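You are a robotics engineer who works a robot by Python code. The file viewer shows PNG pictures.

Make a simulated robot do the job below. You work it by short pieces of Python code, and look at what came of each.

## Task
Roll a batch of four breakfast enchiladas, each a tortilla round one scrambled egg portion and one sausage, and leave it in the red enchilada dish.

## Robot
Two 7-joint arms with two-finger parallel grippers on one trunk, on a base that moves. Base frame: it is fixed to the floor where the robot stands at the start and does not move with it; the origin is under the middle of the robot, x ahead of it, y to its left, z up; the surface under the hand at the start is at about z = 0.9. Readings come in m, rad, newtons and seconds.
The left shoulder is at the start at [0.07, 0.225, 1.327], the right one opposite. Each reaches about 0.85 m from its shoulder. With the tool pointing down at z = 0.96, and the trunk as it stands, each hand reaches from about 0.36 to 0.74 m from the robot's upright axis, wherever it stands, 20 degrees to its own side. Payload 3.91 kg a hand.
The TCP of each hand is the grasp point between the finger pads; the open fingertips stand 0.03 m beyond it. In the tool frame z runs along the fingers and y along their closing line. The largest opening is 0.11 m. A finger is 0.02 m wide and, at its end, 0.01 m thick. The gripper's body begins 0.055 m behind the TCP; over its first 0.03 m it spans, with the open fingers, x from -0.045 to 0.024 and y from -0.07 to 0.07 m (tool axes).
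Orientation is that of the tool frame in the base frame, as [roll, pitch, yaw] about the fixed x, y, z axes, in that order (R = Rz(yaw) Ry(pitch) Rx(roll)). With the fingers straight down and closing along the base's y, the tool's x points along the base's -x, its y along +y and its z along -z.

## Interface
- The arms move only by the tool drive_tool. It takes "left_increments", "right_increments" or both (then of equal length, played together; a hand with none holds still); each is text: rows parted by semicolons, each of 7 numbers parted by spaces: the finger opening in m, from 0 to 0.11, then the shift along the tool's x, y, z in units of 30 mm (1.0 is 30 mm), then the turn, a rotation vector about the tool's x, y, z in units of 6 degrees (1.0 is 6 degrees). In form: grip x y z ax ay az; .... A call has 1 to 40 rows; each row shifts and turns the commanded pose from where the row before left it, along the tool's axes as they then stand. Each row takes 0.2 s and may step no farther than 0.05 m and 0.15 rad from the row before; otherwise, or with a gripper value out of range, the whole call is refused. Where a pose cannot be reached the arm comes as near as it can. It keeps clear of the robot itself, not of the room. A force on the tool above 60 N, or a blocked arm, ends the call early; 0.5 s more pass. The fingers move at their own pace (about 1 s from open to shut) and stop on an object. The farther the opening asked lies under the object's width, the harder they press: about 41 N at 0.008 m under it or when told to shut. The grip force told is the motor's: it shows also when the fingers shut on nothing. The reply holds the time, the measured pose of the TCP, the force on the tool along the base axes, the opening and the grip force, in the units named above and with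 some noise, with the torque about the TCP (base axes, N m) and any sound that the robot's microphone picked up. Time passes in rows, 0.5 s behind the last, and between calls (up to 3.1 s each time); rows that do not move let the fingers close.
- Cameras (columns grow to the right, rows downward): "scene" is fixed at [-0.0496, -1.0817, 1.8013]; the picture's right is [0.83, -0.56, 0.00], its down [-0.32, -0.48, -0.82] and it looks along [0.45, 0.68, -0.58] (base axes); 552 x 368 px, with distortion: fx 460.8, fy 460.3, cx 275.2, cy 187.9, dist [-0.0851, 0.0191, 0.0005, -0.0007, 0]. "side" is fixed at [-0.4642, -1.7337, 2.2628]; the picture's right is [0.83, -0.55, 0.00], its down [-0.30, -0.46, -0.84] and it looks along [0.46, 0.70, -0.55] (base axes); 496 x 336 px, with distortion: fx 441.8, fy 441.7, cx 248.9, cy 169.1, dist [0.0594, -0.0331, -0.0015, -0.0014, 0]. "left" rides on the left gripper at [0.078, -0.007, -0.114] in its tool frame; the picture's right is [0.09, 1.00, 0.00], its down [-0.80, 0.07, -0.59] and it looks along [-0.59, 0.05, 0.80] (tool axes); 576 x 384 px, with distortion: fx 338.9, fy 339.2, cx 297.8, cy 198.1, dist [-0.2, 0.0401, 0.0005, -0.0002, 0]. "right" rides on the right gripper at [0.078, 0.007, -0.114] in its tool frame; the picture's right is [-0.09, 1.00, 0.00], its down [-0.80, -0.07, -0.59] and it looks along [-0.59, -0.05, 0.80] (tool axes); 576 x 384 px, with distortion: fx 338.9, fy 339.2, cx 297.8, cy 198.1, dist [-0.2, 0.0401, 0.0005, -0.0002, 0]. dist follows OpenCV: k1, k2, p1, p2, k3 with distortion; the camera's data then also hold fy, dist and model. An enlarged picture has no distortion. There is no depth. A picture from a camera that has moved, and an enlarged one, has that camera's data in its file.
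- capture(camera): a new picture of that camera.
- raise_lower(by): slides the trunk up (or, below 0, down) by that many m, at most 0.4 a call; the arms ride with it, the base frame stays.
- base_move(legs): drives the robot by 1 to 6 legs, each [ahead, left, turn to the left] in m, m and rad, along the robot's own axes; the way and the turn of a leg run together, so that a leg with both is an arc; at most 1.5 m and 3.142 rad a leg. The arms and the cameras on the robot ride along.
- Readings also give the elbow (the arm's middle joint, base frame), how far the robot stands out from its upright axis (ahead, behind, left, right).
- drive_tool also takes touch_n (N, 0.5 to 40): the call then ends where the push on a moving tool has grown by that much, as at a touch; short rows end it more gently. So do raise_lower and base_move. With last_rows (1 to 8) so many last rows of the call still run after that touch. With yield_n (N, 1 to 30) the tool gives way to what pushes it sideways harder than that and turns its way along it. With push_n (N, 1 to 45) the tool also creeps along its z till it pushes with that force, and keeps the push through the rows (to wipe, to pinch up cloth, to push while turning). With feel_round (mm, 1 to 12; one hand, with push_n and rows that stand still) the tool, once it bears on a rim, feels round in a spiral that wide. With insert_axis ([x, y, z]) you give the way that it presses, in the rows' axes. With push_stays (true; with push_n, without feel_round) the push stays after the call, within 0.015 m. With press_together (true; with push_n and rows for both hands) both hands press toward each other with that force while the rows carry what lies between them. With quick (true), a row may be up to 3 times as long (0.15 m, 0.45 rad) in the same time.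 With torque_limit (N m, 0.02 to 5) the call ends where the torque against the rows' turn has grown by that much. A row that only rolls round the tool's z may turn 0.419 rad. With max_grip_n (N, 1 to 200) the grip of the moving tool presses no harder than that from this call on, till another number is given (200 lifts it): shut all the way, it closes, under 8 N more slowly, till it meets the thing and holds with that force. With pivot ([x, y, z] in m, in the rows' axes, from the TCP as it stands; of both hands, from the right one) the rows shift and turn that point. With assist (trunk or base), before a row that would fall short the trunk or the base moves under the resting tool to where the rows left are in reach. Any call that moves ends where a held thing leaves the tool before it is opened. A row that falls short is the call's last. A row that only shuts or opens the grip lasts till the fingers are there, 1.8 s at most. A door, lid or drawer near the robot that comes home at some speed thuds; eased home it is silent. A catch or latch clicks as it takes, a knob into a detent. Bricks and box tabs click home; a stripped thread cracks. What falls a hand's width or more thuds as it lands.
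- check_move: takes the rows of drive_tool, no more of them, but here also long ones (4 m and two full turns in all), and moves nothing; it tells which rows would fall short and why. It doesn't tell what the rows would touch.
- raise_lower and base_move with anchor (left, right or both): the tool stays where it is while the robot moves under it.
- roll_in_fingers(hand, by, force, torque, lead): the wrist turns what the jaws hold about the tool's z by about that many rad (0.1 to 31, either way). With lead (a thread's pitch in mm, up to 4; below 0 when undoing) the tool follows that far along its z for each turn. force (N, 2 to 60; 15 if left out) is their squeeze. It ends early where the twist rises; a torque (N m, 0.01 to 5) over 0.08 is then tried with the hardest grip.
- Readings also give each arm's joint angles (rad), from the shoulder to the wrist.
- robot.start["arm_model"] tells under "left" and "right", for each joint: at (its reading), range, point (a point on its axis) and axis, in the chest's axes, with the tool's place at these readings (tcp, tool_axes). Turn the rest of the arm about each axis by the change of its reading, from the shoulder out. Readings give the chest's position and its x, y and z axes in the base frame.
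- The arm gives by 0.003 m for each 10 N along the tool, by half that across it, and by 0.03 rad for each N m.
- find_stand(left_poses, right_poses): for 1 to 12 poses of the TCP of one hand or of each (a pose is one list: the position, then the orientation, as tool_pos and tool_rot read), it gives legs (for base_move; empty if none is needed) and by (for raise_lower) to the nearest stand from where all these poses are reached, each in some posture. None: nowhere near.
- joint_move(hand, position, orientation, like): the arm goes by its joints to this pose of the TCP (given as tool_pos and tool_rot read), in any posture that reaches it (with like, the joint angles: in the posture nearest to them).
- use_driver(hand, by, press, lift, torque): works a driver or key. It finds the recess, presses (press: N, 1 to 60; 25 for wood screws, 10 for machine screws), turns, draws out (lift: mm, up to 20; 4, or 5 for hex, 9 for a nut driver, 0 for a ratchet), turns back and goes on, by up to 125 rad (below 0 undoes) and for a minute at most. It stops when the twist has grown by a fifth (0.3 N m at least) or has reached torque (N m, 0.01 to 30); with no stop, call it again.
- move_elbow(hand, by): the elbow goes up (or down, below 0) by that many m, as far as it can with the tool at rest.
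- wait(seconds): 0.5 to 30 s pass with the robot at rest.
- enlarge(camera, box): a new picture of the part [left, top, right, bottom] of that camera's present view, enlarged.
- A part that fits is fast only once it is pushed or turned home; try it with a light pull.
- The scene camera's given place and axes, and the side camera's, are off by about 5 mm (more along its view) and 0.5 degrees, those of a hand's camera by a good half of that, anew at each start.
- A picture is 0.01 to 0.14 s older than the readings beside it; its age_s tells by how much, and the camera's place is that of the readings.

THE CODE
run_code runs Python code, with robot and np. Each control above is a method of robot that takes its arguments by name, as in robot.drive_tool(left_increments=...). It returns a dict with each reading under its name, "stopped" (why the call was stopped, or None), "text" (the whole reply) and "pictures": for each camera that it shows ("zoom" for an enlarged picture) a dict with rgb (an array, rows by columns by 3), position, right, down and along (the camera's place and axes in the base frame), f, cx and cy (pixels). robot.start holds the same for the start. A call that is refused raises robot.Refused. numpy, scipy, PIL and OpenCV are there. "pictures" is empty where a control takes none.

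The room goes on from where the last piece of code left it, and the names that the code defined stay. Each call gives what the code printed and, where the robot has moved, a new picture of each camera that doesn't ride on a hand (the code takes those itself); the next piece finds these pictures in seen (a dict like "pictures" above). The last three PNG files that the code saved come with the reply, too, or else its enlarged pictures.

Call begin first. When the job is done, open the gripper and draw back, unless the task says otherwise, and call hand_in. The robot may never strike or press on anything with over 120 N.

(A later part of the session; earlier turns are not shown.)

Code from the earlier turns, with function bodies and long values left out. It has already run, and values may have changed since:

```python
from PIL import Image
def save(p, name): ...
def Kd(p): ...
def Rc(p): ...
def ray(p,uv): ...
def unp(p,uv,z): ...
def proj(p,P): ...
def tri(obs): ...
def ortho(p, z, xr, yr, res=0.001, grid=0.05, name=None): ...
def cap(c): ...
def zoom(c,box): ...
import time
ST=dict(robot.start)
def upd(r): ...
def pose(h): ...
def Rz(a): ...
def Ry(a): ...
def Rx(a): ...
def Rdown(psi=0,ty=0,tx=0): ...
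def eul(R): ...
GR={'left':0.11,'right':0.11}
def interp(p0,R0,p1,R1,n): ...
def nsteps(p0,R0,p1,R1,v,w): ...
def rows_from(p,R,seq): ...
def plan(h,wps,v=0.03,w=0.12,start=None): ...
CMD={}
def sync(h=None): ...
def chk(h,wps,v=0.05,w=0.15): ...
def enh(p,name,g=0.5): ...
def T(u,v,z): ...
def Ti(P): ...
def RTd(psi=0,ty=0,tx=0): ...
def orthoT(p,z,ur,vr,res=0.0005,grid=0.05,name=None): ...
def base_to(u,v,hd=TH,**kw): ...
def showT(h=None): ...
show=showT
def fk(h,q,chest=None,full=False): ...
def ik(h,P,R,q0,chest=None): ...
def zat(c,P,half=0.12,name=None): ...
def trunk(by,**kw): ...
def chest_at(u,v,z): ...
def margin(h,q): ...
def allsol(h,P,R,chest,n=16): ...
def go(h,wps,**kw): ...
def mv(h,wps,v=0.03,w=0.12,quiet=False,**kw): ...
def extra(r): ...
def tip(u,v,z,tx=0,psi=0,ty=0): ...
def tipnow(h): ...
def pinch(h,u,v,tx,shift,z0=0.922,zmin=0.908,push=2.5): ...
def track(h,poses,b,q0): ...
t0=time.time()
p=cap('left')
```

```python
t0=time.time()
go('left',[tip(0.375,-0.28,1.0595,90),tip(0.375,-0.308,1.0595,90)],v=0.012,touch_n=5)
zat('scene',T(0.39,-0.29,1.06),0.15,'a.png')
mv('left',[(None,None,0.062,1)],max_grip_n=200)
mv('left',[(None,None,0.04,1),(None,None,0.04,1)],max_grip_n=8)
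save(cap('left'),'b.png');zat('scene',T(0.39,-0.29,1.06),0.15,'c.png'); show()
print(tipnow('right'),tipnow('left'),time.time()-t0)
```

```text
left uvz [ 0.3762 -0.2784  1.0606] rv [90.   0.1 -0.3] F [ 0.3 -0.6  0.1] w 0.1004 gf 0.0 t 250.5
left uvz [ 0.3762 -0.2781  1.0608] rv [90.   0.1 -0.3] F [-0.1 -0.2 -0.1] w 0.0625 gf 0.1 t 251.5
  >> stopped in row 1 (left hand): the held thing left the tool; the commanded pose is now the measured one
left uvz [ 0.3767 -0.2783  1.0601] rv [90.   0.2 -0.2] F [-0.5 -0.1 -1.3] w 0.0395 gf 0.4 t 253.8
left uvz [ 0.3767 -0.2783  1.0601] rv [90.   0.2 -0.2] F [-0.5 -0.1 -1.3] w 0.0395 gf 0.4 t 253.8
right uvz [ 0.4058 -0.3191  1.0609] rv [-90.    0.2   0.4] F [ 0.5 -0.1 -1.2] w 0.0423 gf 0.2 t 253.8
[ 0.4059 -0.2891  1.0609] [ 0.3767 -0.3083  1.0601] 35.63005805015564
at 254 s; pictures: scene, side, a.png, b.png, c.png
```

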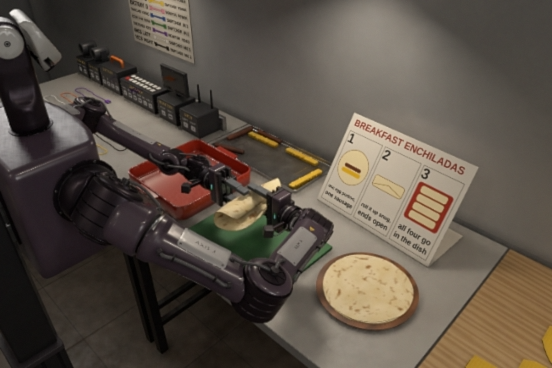

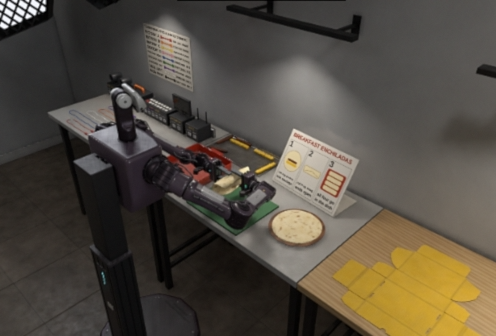

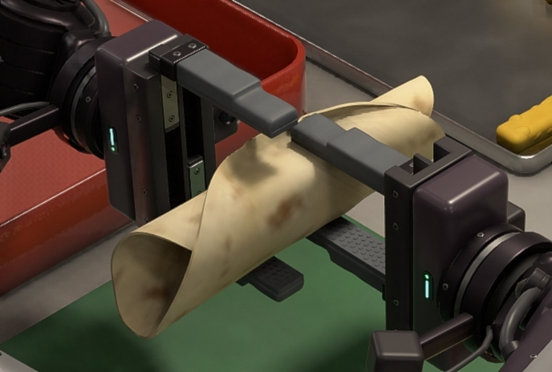

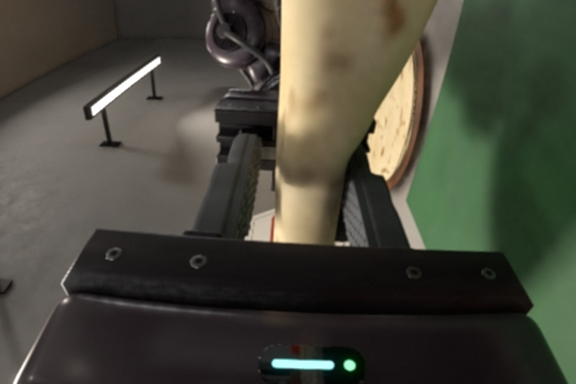

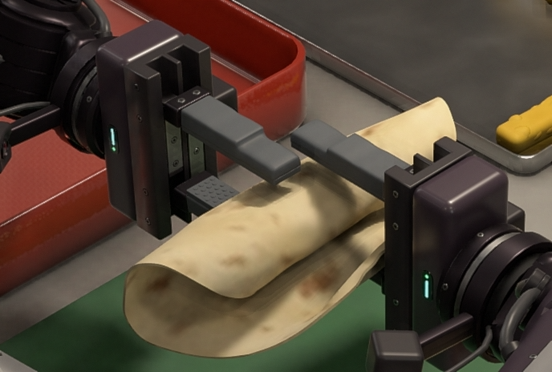

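```python
save(cap('right'),'a.png'); zat('side',T(0.39,-0.29,1.06),0.15,'b.png'); enh(zat('scene',T(0.36,-0.3,1.05),0.1),'c.png',0.7)
```

```text
at 254 s; pictures: a.png, b.png, c.png
```

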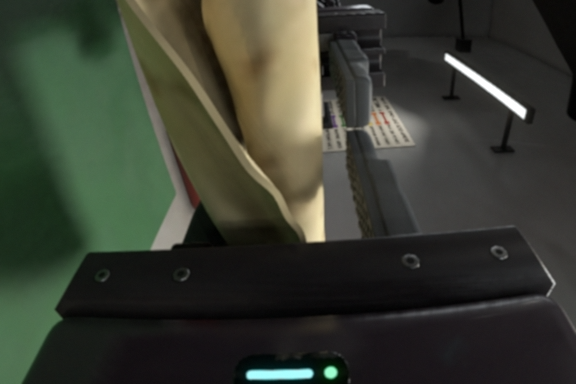

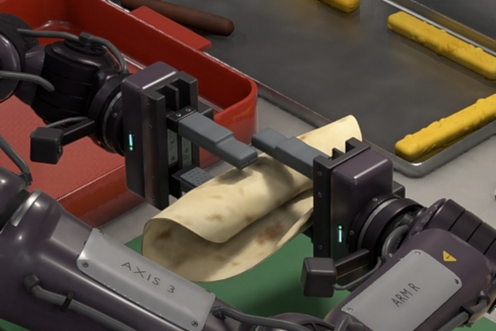

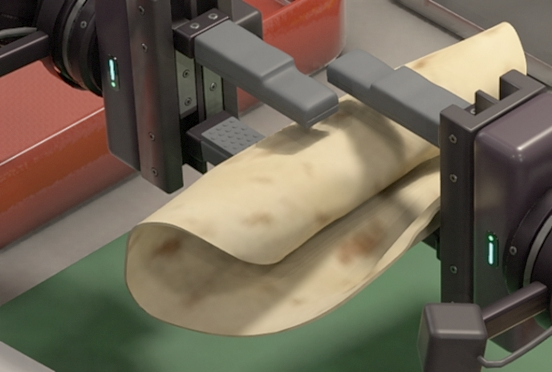

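```python
def onplane_u(p,uv,u):
    o=Ti(p['position']); d=Ti(ray(p,uv)[0]); return np.round(o+d*(u-o[0])/d[0],4)
def orthoU(p,u,vr,zr,res=0.0003,grid=0.02,name=None):
    # view along +u : image up = z, left = +v
    q=dict(p)
    for k in('position','right','down','along'):
        a=Ti(p[k]); q[k]=np.array([a[2],a[1],a[0]])
    return ortho(q,u,zr,vr,res,grid,name)
z=zat('scene',T(0.36,-0.3,1.05),0.1)
orthoU(z,0.285,(-0.38,-0.22),(0.98,1.11),name='a.png')
p=cap('right'); orthoU(p,0.395,(-0.38,-0.24),(1.0,1.12),name='b.png')
p=cap('left'); orthoU(p,0.375,(-0.36,-0.22),(1.0,1.12),name='c.png');
```

```text
at 254 s; pictures: a.png, b.png, c.png
```

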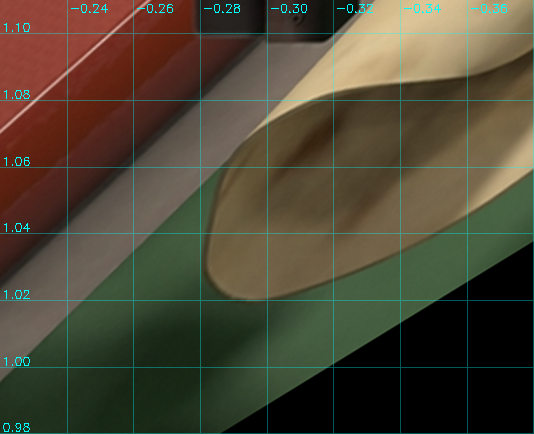

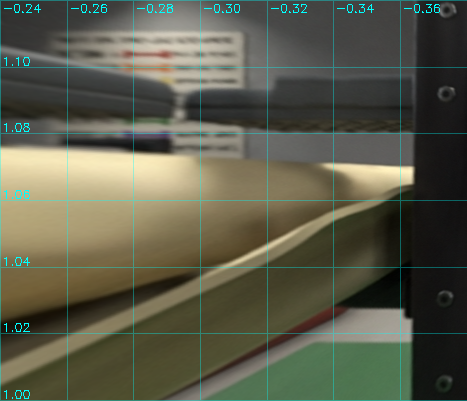

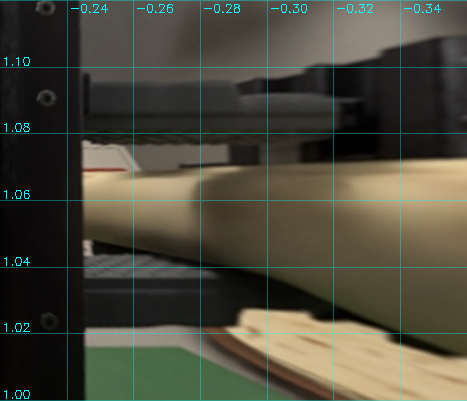

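```python
t0=time.time()
sync()
P,R=CMD['right']
mv('right',[(None,None,0.015,1),(P+T(0,0,-0.006),None,0.015,3),(None,None,0.015,2)],max_grip_n=6)
zat('scene',T(0.39,-0.29,1.06),0.15,'a.png')
P,R=CMD['left']
GR['left']=0.04
mv('left',[(None,None,0.06,1),(P+T(0,0.08,0),None,0.06,5)],max_grip_n=200)
save(cap('left'),'b.png');zat('scene',T(0.39,-0.29,1.06),0.15,'c.png'); show()
print(tipnow('right'),tipnow('left'),time.time()-t0)
```

```text
right uvz [ 0.4061 -0.3191  1.0552] rv [-89.6   0.1   0.2] F [-0.1  0.1  0.3] w 0.0263 gf 5.7 t 258.2
left uvz [ 0.3751 -0.199   1.059 ] rv [90.1  0.1 -0.1] F [ 0.7 -0.2 -0.4] w 0.0596 gf 0.1 t 260.9
left uvz [ 0.3751 -0.199   1.059 ] rv [90.1  0.1 -0.1] F [ 0.7 -0.2 -0.4] w 0.0596 gf 0.1 t 260.9
right uvz [ 0.4063 -0.3186  1.0548] rv [-89.6   0.1   0.2] F [-0.2  0.1 -0.4] w 0.0263 gf 6.0 t 260.9
[ 0.4064 -0.2886  1.0546] [ 0.3751 -0.229   1.0591] 38.982959508895874
at 261 s; pictures: scene, side, a.png, b.png, c.png
```

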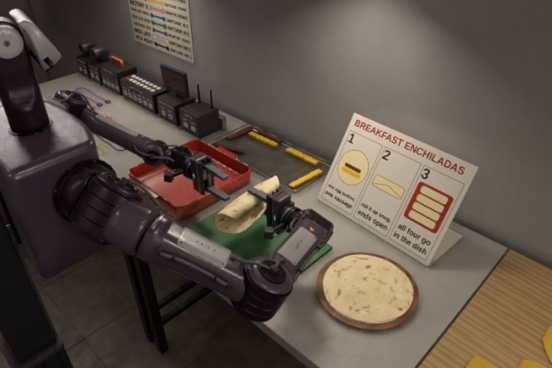

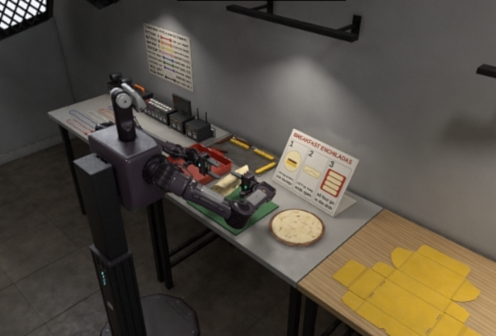

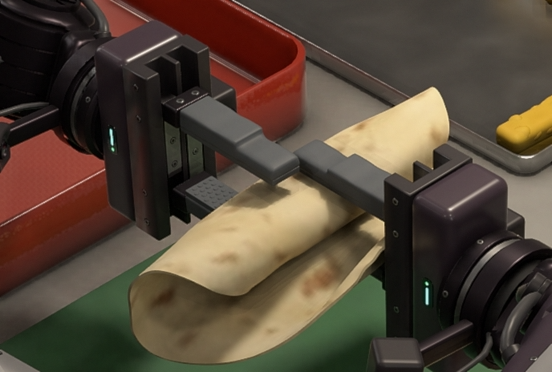

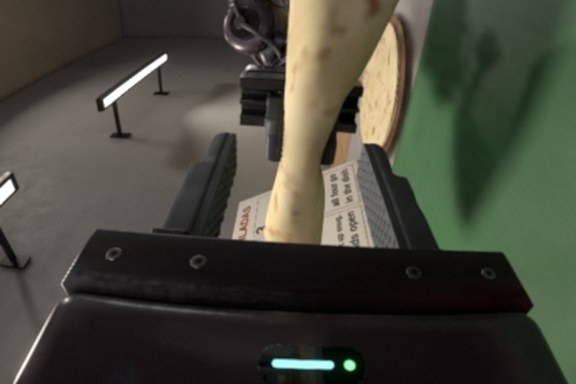

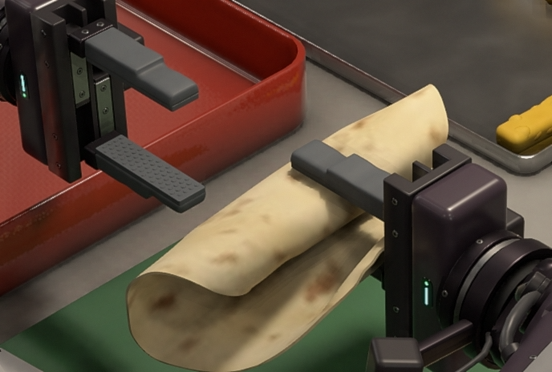

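```python
t0=time.time()
go('left',[tip(0.375,-0.12,1.09,50)+(0.11,)],w=0.15)
go('right',[tip(0.40,-0.29,1.0,-62),tip(0.40,-0.29,0.96,-58)],v=0.015)
mv('right',[tip(0.40,-0.29,0.933,-58)],v=0.005,touch_n=3)
save(cap('left'),'b.png');zat('scene',T(0.39,-0.29,0.94),0.15,'c.png'); save(cap('right'),'a.png')
print(tipnow('right'),tipnow('left'),time.time()-t0)
```

```text
left uvz [ 0.3767 -0.0955  1.1105] rv [50.4 -0.1 -0. ] F [ 1.  -0.8 -0.9] w 0.1099 gf 0.1 t 262.6
right uvz [ 0.3997 -0.3163  0.9743] rv [-58.1  -0.4  -0.1] F [ 0.4  0.  -0.4] w 0.0262 gf 5.8 t 265.1
right uvz [ 0.4004 -0.3159  0.9489] rv [-58.1  -0.2  -0.1] F [-1.1  0.1  0.4] w 0.0262 gf 5.3 t 266.9
[ 0.4004 -0.2905  0.9331] [ 0.3764 -0.1188  1.0914] 40.15581011772156
at 267 s; pictures: scene, side, b.png, c.png, a.png
```

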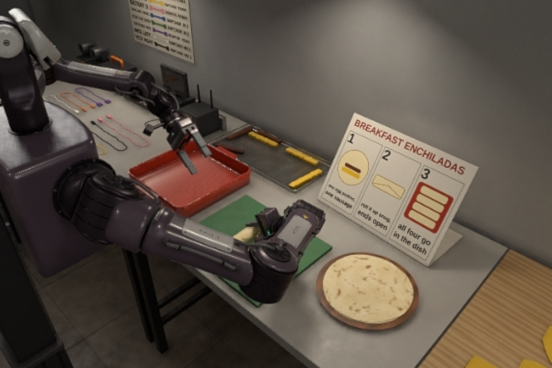

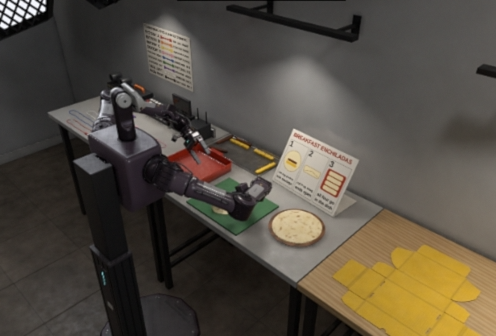

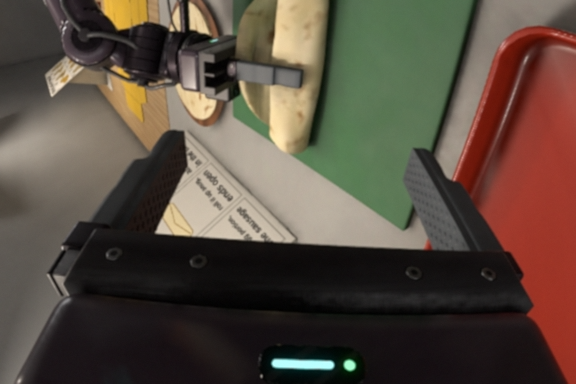

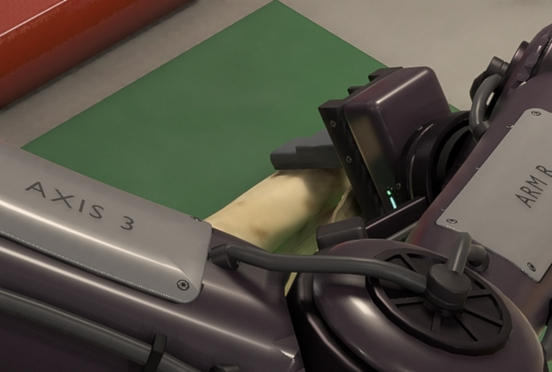

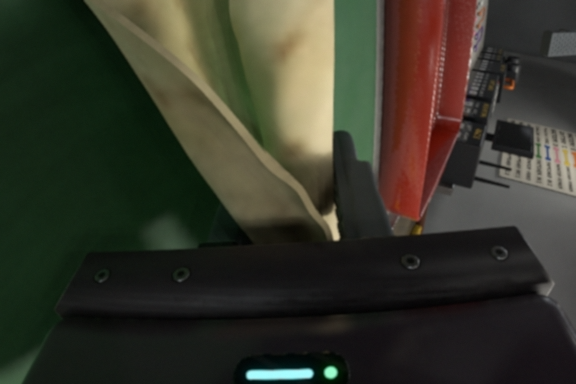

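```python
t0=time.time()
mv('right',[tip(0.40,-0.287,0.938,-56)+(0.038,2),(None,None,0.038,2)],max_grip_n=200)
mv('right',[tip(0.40,-0.325,0.936,-50)],v=0.008)
save(cap('left'),'b.png'); save(cap('right'),'a.png')
print(tipnow('right'),time.time()-t0)
```

```text
right uvz [ 0.4009 -0.314   0.9543] rv [-56.2  -0.2   0.1] F [ 0.   0.2 -0.6] w 0.0382 gf 0.3 t 268.0
right uvz [ 0.4014 -0.3492  0.955 ] rv [-50.4  -0.3   0.1] F [ 0.5 -1.3 -0.2] w 0.0378 gf 0.0 t 270.1
[ 0.4015 -0.3261  0.9359] 14.962087154388428
at 270 s; pictures: scene, side, b.png, a.png
```

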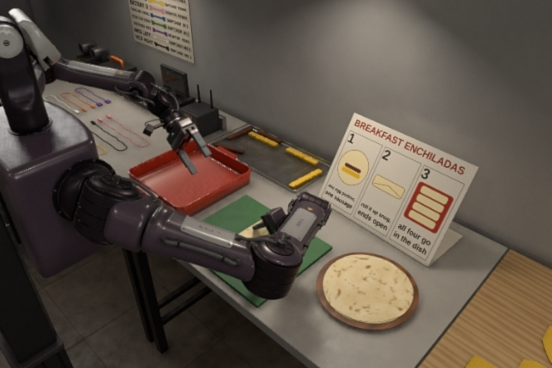

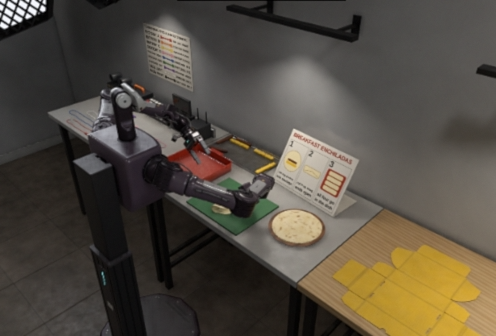

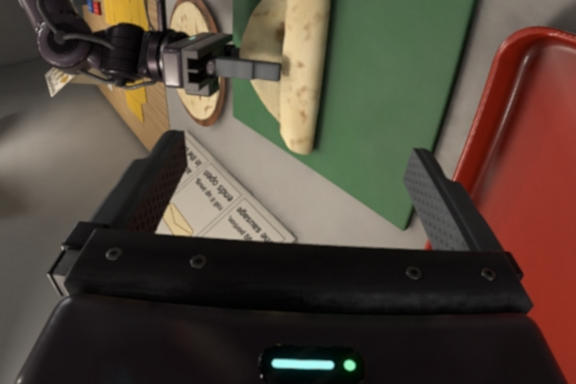

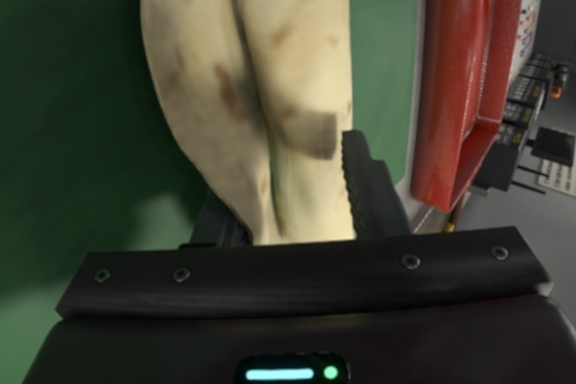

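```python
t0=time.time()
go('right',[tip(0.40,-0.385,0.94,-48),tip(0.39,-0.40,1.0,-30)+(0.11,)],v=0.015)
go('left',[tip(0.40,0.03,1.12,0)],w=0.15)
go('right',[tip(0.35,-0.31,1.03,0)])
p=cap('right'); orthoT(p,0.925,(0.25,0.53),(-0.43,-0.18),0.0004,0.02,name='b.png')
def endview(h,v,name,un=0.28):
    go(h,[(T(0.41,v,1.06),RTd(0,-10),0.11)],quiet=True)
    bx=Ti([*ST['robot x, y, heading'][:2],0])
    base_to(-0.27,bx[1])
    go(h,[(T(un-0.02,v,0.965),RTd(0,-60),0.11)],quiet=True)
    z=zat(h,T(un+0.02,v,0.93),0.07)
    Image.fromarray((255*(z['rgb'][::-1,::-1]/255.)**0.6).astype(np.uint8)).save(name)
    return z
ze=endview('right',-0.31,'a.png'); zat('scene',T(0.39,-0.3,0.93),0.15,'c.png')
print(tipnow('right'),time.time()-t0)
```

```text
right uvz [ 0.3899 -0.4152  1.0259] rv [-29.8  -0.2   0.1] F [-1.   0.3 -0.3] w 0.1099 gf 0.0 t 272.3
left uvz [0.3997 0.0293 1.1503] rv [-0.1 -0.3 -0.1] F [-0.1  0.  -0.1] w 0.1099 gf 0.2 t 274.1
right uvz [ 0.3502 -0.3087  1.061 ] rv [ 0.1 -0.3  0.2] F [-0.5  0.   0.5] w 0.1099 gf 0.1 t 275.7
base [-0.2723 -0.1817  0.    ] 11.688339020668794
[ 0.2855 -0.31    0.9495] 23.09758734703064
at 281 s; pictures: scene, side, b.png, a.png, c.png
```

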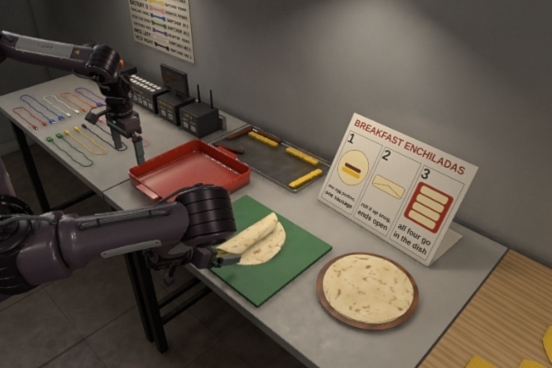

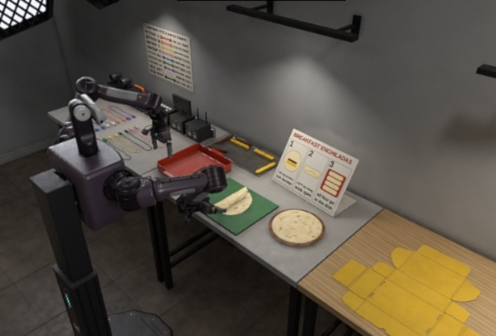

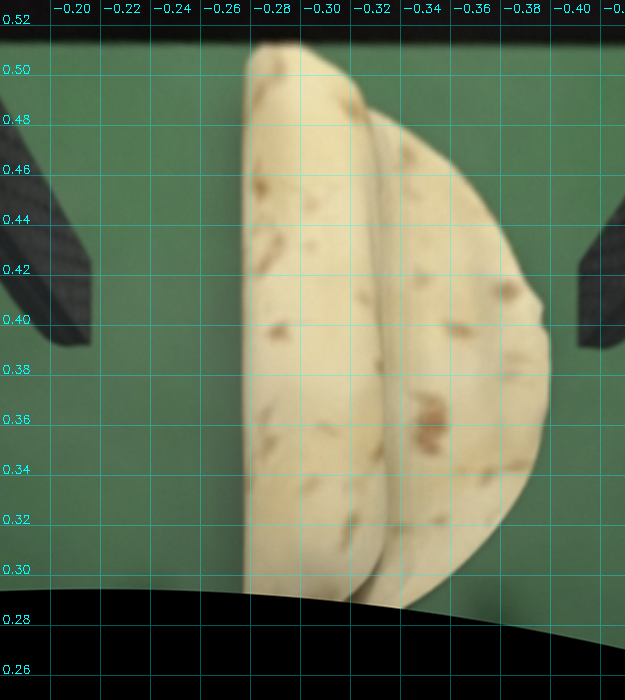

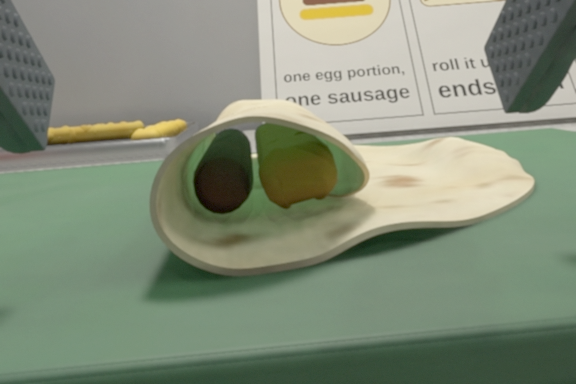

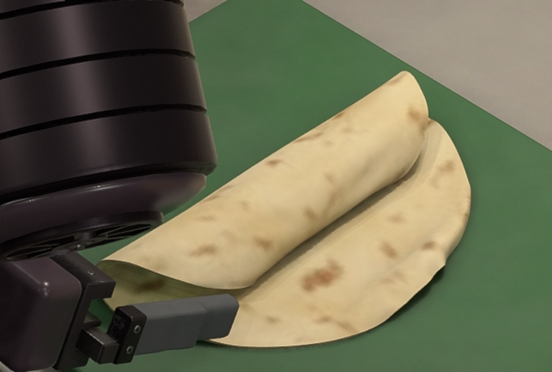

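```python
W,H=576,384
def fl(uv): return (W-1-uv[0],H-1-uv[1])
print(ze['f'],np.round(Ti(ze['position']),4))
for u in (0.30,0.32,0.34):
    print(u,'saus',onplane_u(ze,fl((194,180)),u),onplane_u(ze,fl((253,180)),u),onplane_u(ze,fl((223,213)),u),'egg',onplane_u(ze,fl((260,180)),u),onplane_u(ze,fl((337,175)),u),onplane_u(ze,fl((298,203)),u))
go('right',[(T(0.23,-0.305,1.0),RTd(0,-30),0.11)])
z2=zat('right',T(0.33,-0.305,0.925),0.07); Image.fromarray((255*(z2['rgb'][::-1,::-1]/255.)**0.6).astype(np.uint8)).save('a.png')
```

```text
642.8 [ 0.1235 -0.3032  0.9546]
0.3 saus [ 0.3    -0.2857  0.9307] [ 0.3    -0.3013  0.9294] [ 0.3    -0.2928  0.9215] egg [ 0.3    -0.3032  0.9292] [ 0.3    -0.324   0.9288] [ 0.3    -0.3129  0.9224]
0.32 saus [ 0.32   -0.2837  0.928 ] [ 0.32   -0.3011  0.9265] [ 0.32   -0.2916  0.9177] egg [ 0.32   -0.3032  0.9263] [ 0.32   -0.3263  0.9258] [ 0.32   -0.314   0.9187]
0.34 saus [ 0.34   -0.2817  0.9252] [ 0.34   -0.3009  0.9236] [ 0.34   -0.2904  0.914 ] egg [ 0.34   -0.3032  0.9234] [ 0.34   -0.3287  0.9229] [ 0.34   -0.3151  0.915 ]
right uvz [ 0.2293 -0.3065  0.9993] rv [ -0.2 -30.2  -0.2] F [ 0.4  0.  -0.3] w 0.1099 gf 0.0 t 282.7
at 283 s; pictures: scene, side, a.png
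```

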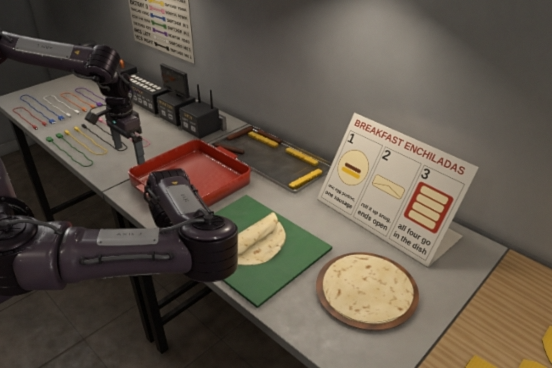

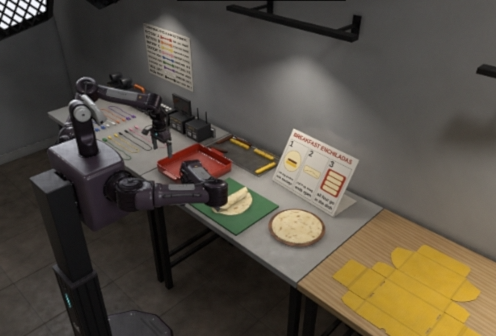

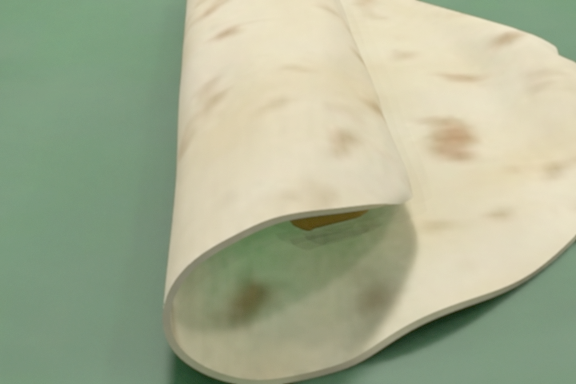

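```python
t0=time.time()
go('right',[(T(0.25,-0.305,1.03),RTd(0,-10),0.072)])
base_to(-0.11,-0.18)
go('right',[tip(0.407,-0.305,0.96,0)+(0.072,),(None,None,0.072,1)],max_grip_n=200)
mv('right',[tip(0.407,-0.305,0.912,0)],v=0.005,touch_n=2.5)
zt=tipnow('right')[2]; print(zt)
save(cap('right'),'a.png')
mv('right',[tip(0.407,-0.305,zt+0.001,0)+(0.02,1),tip(0.407,-0.310,zt+0.001,0)+(0.02,3),(None,None,0.02,2)],max_grip_n=5)
save(cap('right'),'b.png')
print(tipnow('right'),time.time()-t0)
```

```text
right uvz [ 0.252  -0.3063  1.0292] rv [ -0.3 -10.   -0.3] F [-0.7  0.5  0.2] w 0.0722 gf 0.1 t 284.4
base [-0.1056 -0.1794  0.    ] 11.974817918234205
right uvz [ 0.4049 -0.3051  0.992 ] rv [ 0.  -0.2 -0.1] F [-0.3 -0.1  0. ] w 0.0722 gf 0.1 t 288.4
  >> stopped in row 10 (right hand): the force on the tool changed by as much as was asked; the commanded pose now lies on the row's line, as far along as the tool got
right uvz [ 0.4058 -0.3043  0.9441] rv [ 0.1 -0.1 -0.1] F [ 1.  -0.5  0.1] w 0.0722 gf 0.0 t 291.2
0.9141
right uvz [ 0.4069 -0.3108  0.9453] rv [0.1 0.2 0. ] F [-0.2  0.9  0.1] w 0.0515 gf 0.8 t 292.9
[ 0.4068 -0.3108  0.9153] 23.620532035827637
at 293 s; pictures: scene, side, a.png, b.png
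```

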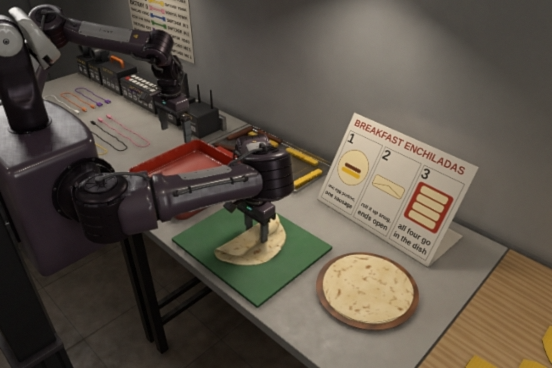

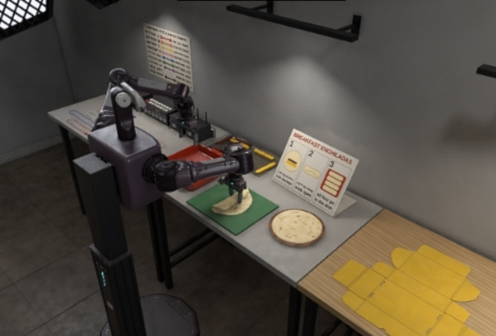

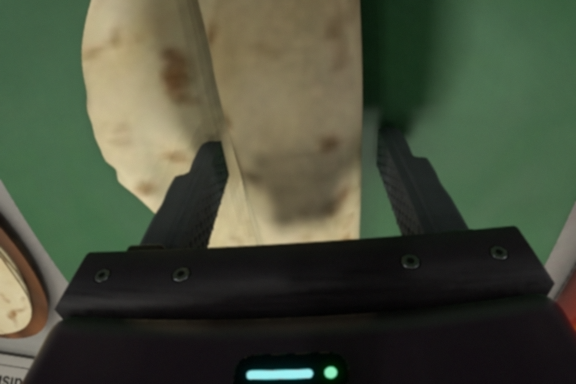

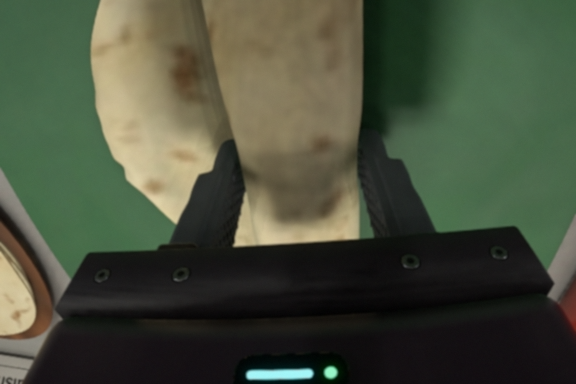

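```python
t0=time.time()
mv('right',[(None,None,0.02,3)],max_grip_n=5)
go('right',[tip(0.407,-0.310,0.96,0)],v=0.012)
zat('scene',T(0.39,-0.31,0.96),0.15,'a.png')
if ST['right_gripper_force']>3:
    go('right',[tip(0.407,-0.305,1.02,-25),tip(0.407,-0.29,1.06,-90)],w=0.15)
    go('left',[tip(0.372,-0.13,1.10,45)+(0.11,),tip(0.372,-0.22,1.06,90)],w=0.15)
    save(cap('left'),'b.png'); zat('scene',T(0.39,-0.29,1.04),0.16,'c.png')
print(tipnow('right'),tipnow('left'),time.time()-t0)
```

```text
right uvz [ 0.407  -0.3107  0.9452] rv [-0.   0.1  0. ] F [-0.8 -0.   0.3] w 0.0498 gf 5.2 t 294.0
right uvz [ 0.4062 -0.3106  0.9895] rv [-0. -0.  0.] F [-0.1 -0.1 -0.8] w 0.0498 gf 5.4 t 295.2
right uvz [ 0.4049 -0.3213  1.0592] rv [-90.1  -0.1   0. ] F [-0.3  0.1 -1.5] w 0.0497 gf 4.2 t 298.0
left uvz [ 0.3732 -0.1918  1.0614] rv [90.2 -0.1 -0.1] F [-0.8  0.3 -0.7] w 0.1099 gf 0.0 t 301.3
[ 0.4061 -0.2929  1.06  ] [ 0.3732 -0.2218  1.0615] 49.201077699661255
at 302 s; pictures: scene, side, a.png, b.png, c.png
```

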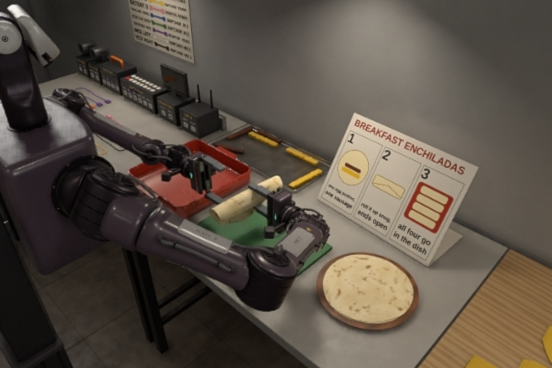

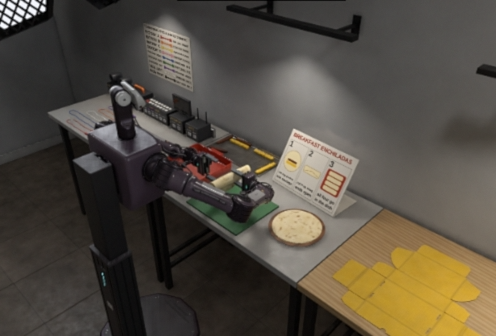

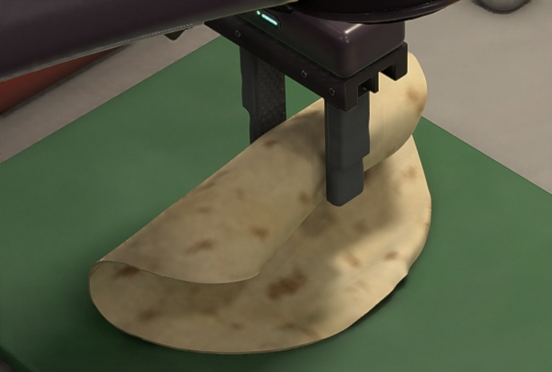

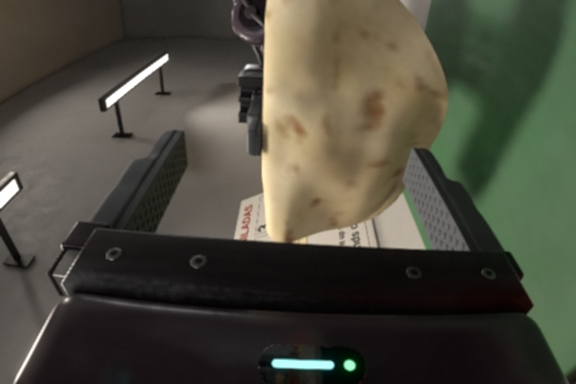

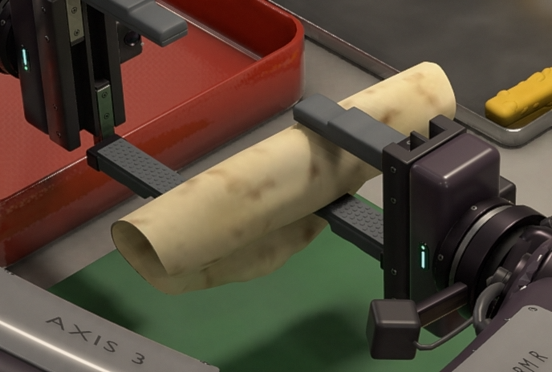

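```python
t0=time.time()
zc=tipnow('right')[2]; vt=tipnow('right')[1]
go('left',[tip(0.369,-0.27,zc+0.006,90),tip(0.369,vt-0.028,zc+0.006,90)],v=0.012)
save(cap('left'),'a.png'); save(cap('right'),'b.png'); zat('scene',T(0.39,-0.29,1.04),0.16,'c.png')
print(tipnow('right'),tipnow('left'),time.time()-t0)
```

```text
left uvz [ 0.3708 -0.291   1.0658] rv [90.1 -0.1 -0.1] F [0.2 0.1 0.1] w 0.1099 gf 0.0 t 308.2
[ 0.4063 -0.2932  1.06  ] [ 0.3709 -0.321   1.0659] 50.52885150909424
at 309 s; pictures: scene, side, a.png, b.png, c.png
```

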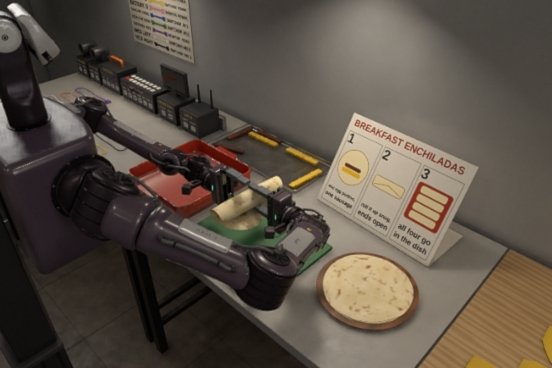

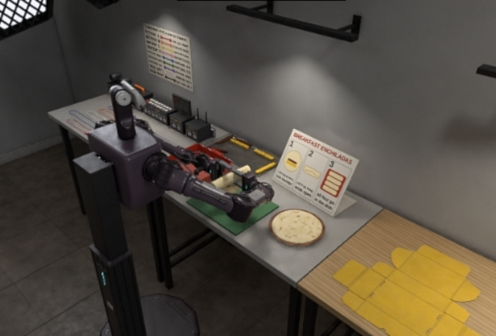

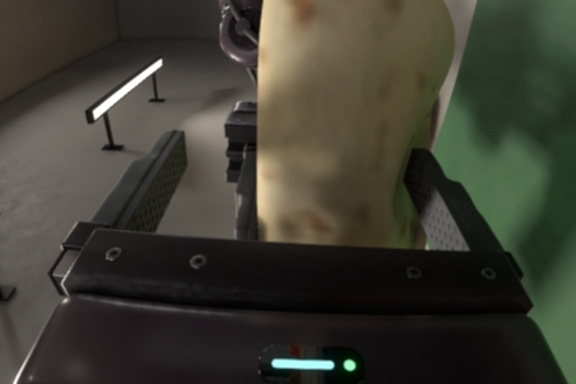

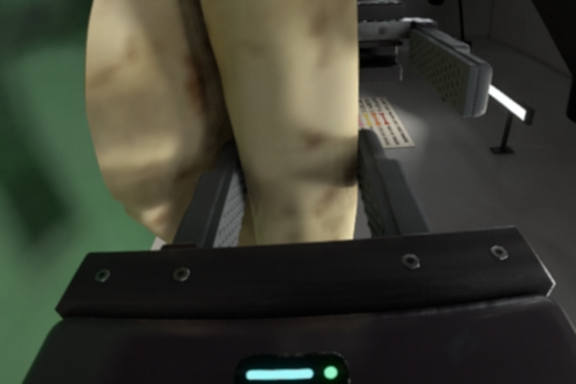

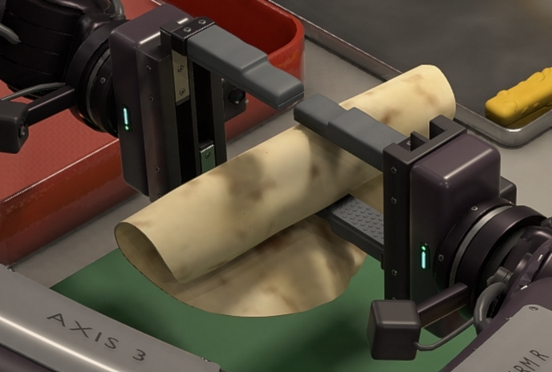

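```python
t0=time.time()
mv('left',[tip(0.369,vt-0.028,zc-0.002,90)+(0.085,3),(None,None,0.064,3),(None,None,0.064,1)],max_grip_n=200)
save(cap('left'),'a.png'); save(cap('right'),'b.png'); zat('scene',T(0.39,-0.29,1.04),0.16,'c.png'); show()
print(tipnow('right'),tipnow('left'),time.time()-t0)
```

```text
left uvz [ 0.37   -0.2907  1.0596] rv [90.1 -0.1 -0.1] F [-0.1 -0.8  0.4] w 0.064 gf 0.2 t 315.2
left uvz [ 0.37   -0.2907  1.0596] rv [90.1 -0.1 -0.1] F [-0.1 -0.8  0.4] w 0.064 gf 0.2 t 315.2
right uvz [ 0.4062 -0.3233  1.0599] rv [-90.   -0.1   0. ] F [ 0.1  0.6 -1.1] w 0.0492 gf 3.6 t 315.2
[ 0.4062 -0.2933  1.0599] [ 0.37   -0.3207  1.0597] 47.629531383514404
at 317 s; pictures: scene, side, a.png, b.png, c.png
```

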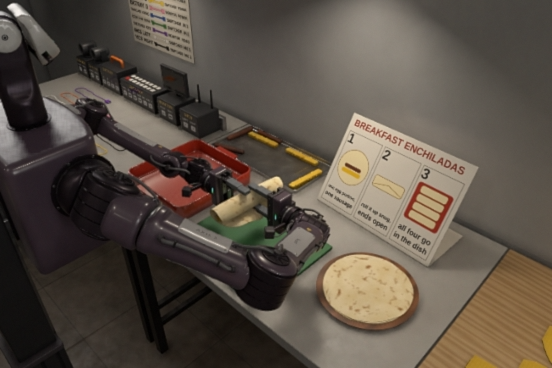

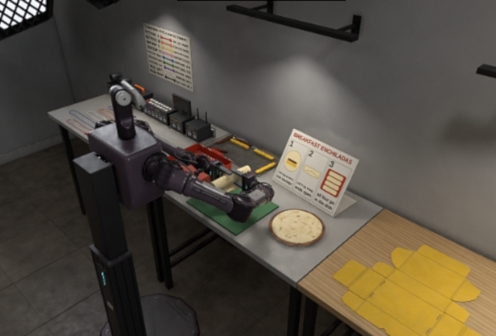

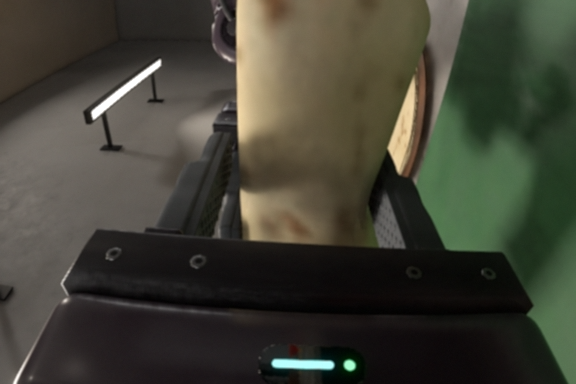

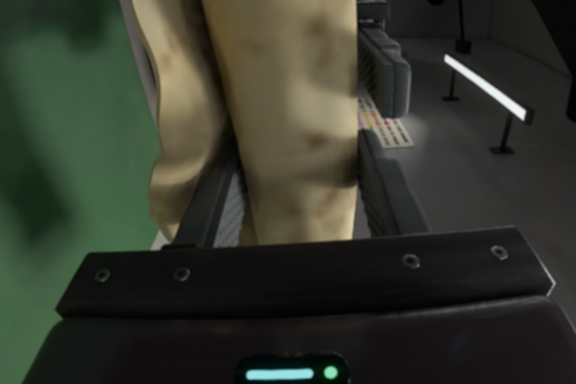

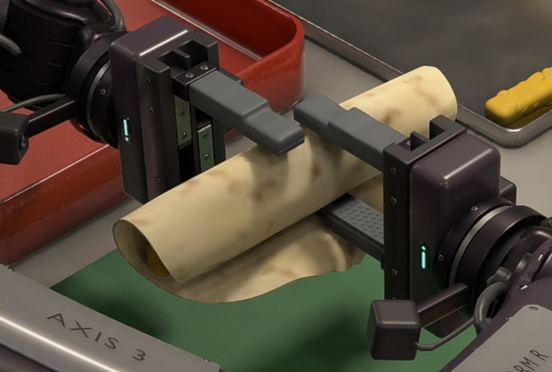

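```python
t0=time.time()
mv('left',[tip(0.369,vt-0.028,zc-0.002,90)+(0.02,1),(None,None,0.02,4)],max_grip_n=4.5)
save(cap('left'),'a.png'); save(cap('right'),'b.png'); zat('scene',T(0.39,-0.29,1.04),0.16,'c.png'); show()
print(tipnow('right'),tipnow('left'),time.time()-t0)
```

```text
>> stopped in row 1 (right hand): the held thing left the tool; the commanded pose is now the measured one
left uvz [ 0.3715 -0.2897  1.0581] rv [89.9 -0.1 -0.1] F [ 0.2  0.1 -1.3] w 0.0544 gf 0.3 t 322.3
left uvz [ 0.3715 -0.2897  1.0581] rv [89.9 -0.1 -0.1] F [ 0.2  0.1 -1.3] w 0.0544 gf 0.3 t 322.3
right uvz [ 0.407  -0.3218  1.0591] rv [-90.4   0.1   0.1] F [-0.1 -0.2  0. ] w 0.0237 gf 0.0 t 322.3
[ 0.407  -0.2918  1.0593] [ 0.3716 -0.3197  1.0581] 34.71016836166382
at 324 s; pictures: scene, side, a.png, b.png, c.png
```

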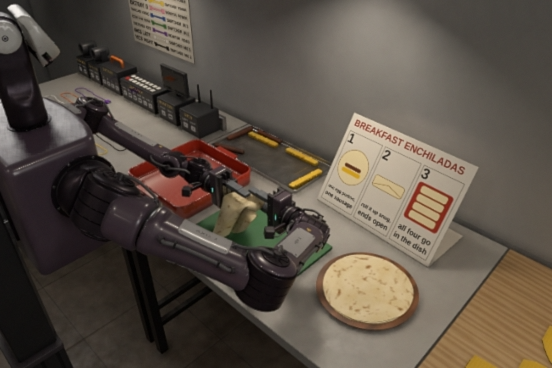

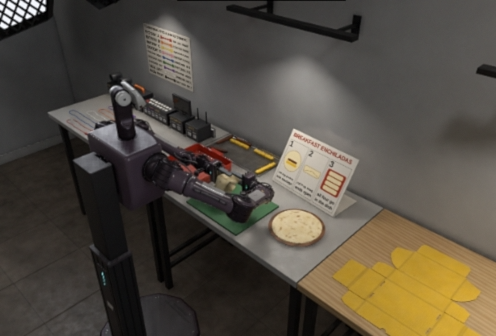

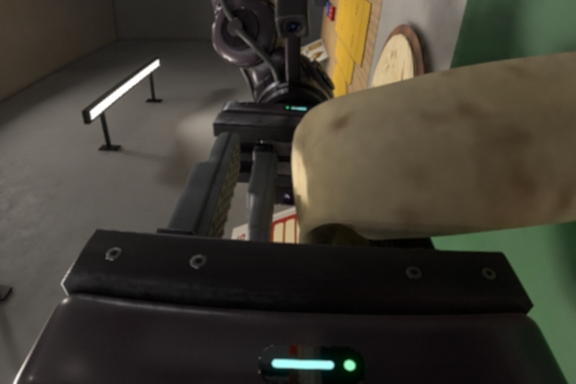

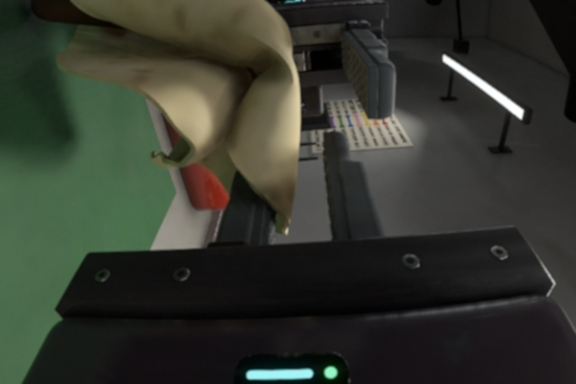

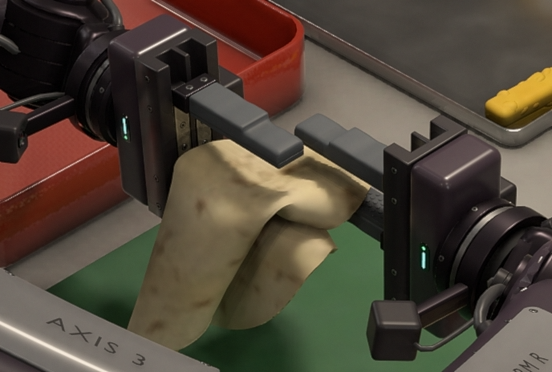

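```python
print(ST['text'][-600:])
zat('side',T(0.35,-0.29,0.98),0.2,'a.png'); zat('scene',T(0.33,-0.29,0.97),0.2,'b.png'); enh(zoom('right',[0,0,300,200]),'c.png',0.6)
```

```text
]
right_gripper_width: 0.0237
right_gripper_force: 0.0
right_joint angles: [0.904, 0.988, -1.333, 1.436, -0.293, 1.122, 2.407]
right_elbow: [0.2402, -0.6082, 1.2145]
left joints allow a turn about the tool's z of: [6.109, -1.222]
trunk travel left (down, up): [-0.818, 0.122]
robot x, y, heading: [-0.0661, -0.1974, 0.209]
stands out: [0.567, 0.265, 0.438, 0.535]
chest position: [-0.0623, -0.1976, 1.3226]
chest axes: [[0.9785, 0.2062, -0.0044], [-0.2062, 0.9785, 0.001], [0.0045, -0.0001, 1.0]]
stopped in row 1 (right hand): the held thing left the tool; the commanded pose is now the measured one
at 326 s; pictures: a.png, b.png, c.png
```

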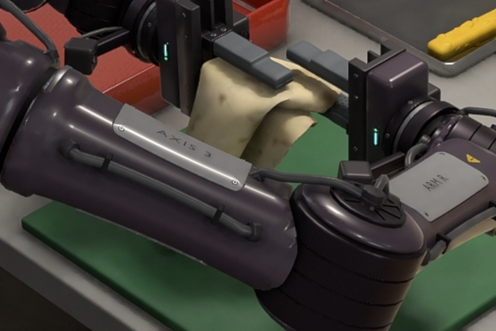

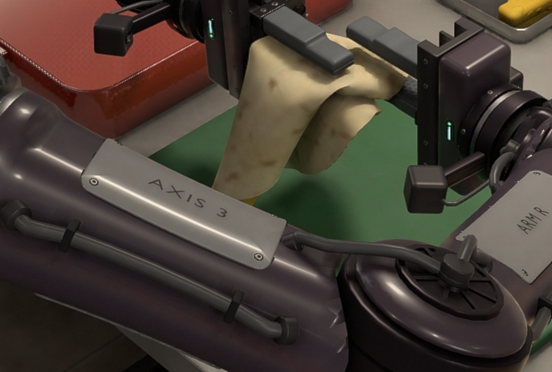

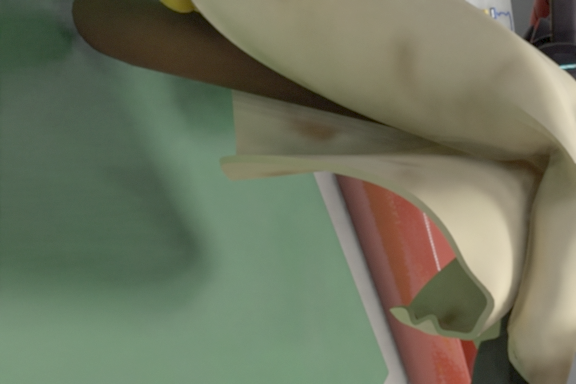

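```python
t0=time.time()
sync()
p=cap('right'); print('sausage low end',np.round(Ti(unp(p,(47,14),0.918)),3), 'cam',np.round(Ti(p['position']),3))
r=upd(robot.move_elbow(hand='right',by=0.15)); extra(r); sync(); show(); print(ST['right_elbow'])
zat('side',T(0.35,-0.29,0.98),0.2,'a.png'); zs=zat('scene',T(0.33,-0.29,0.98),0.18,'b.png')
print(time.time()-t0)
```

```text
sausage low end [ 0.323 -0.238  0.918] cam [ 0.328 -0.436  1.066]
  >> right hand out of reach, approached as far as the arm can: row 1
left uvz [ 0.3695 -0.2896  1.0583] rv [90.  -0.1  0.1] F [-0.9  0.6  0.5] w 0.0203 gf 0.1 t 327.1
right uvz [ 0.4073 -0.322   1.0605] rv [-90.4   0.1   0.3] F [ 0.9  0.  -0.2] w 0.021 gf 0.1 t 327.1
[0.2617, -0.5998, 1.2535]
11.880783557891846
at 328 s; pictures: scene, side, a.png, b.png
```

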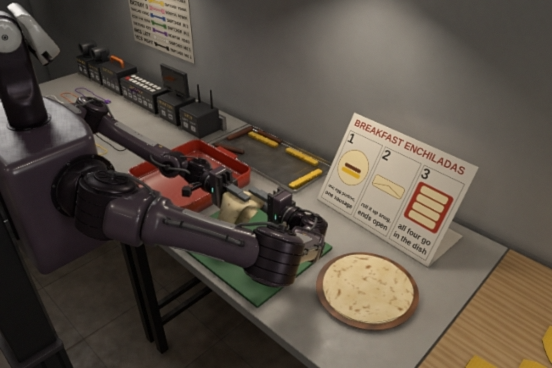

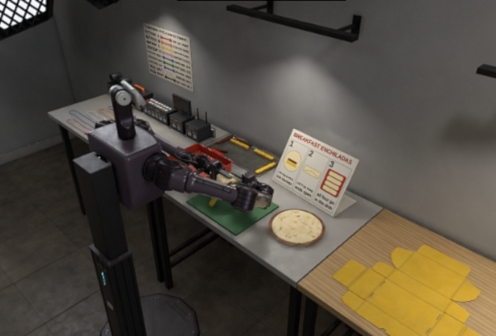

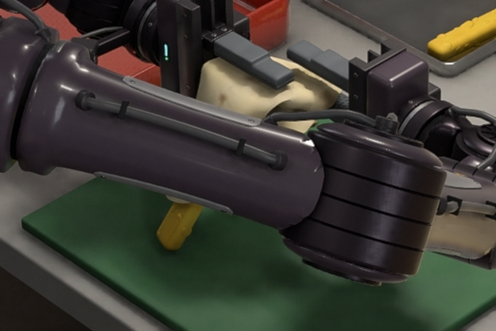

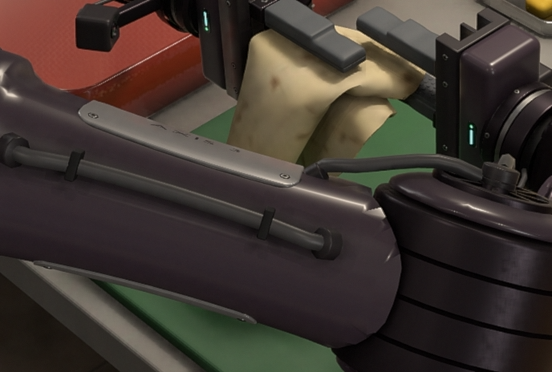

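```python
t0=time.time()
zd=zat('side',T(0.35,-0.29,0.98),0.2); print('egg low end',np.round(Ti(unp(zd,(168,243),0.916)),3))
GR['left']=0.02; GR['right']=0.021
P,R=CMD['left']
mv('left',[(P+T(0,0,-0.004),None,0.011,1),(None,None,0.011,2)],max_grip_n=5)
P,R=CMD['right']
mv('right',[(None,None,0.04,1),(P+T(0,-0.03,0.005),None,0.04,3),(P+T(0,-0.09,0.005),None,0.04,3)],max_grip_n=200)
go('right',[tip(0.36,-0.39,1.04,-60)+(0.11,)])
save(cap('right'),'a.png'); save(cap('left'),'b.png'); zat('scene',T(0.33,-0.29,0.98),0.18,'c.png'); show()
print(time.time()-t0)
```

```text
egg low end [ 0.288 -0.253  0.916]
left uvz [ 0.3683 -0.2899  1.0555] rv [90.  -0.1 -0.1] F [ 1.2  0.5 -0.5] w 0.0089 gf 1.9 t 329.0
right uvz [ 0.4067 -0.4112  1.0657] rv [-90.4  -0.    0. ] F [ 0.1 -0.5  0.5] w 0.0399 gf 0.2 t 332.0
right uvz [ 0.3581 -0.416   1.0561] rv [-59.6  -0.2   0.1] F [ 1.   0.6 -0.4] w 0.1098 gf 0.1 t 333.9
left uvz [ 0.3715 -0.2904  1.0549] rv [89.9 -0.1 -0.1] F [-0.3  0.8 -0.1] w 0.0112 gf 0.6 t 333.9
right uvz [ 0.3581 -0.416   1.0561] rv [-59.6  -0.2   0.1] F [ 1.   0.6 -0.4] w 0.1098 gf 0.1 t 333.9
39.65360140800476
at 334 s; pictures: scene, side, a.png, b.png, c.png
```

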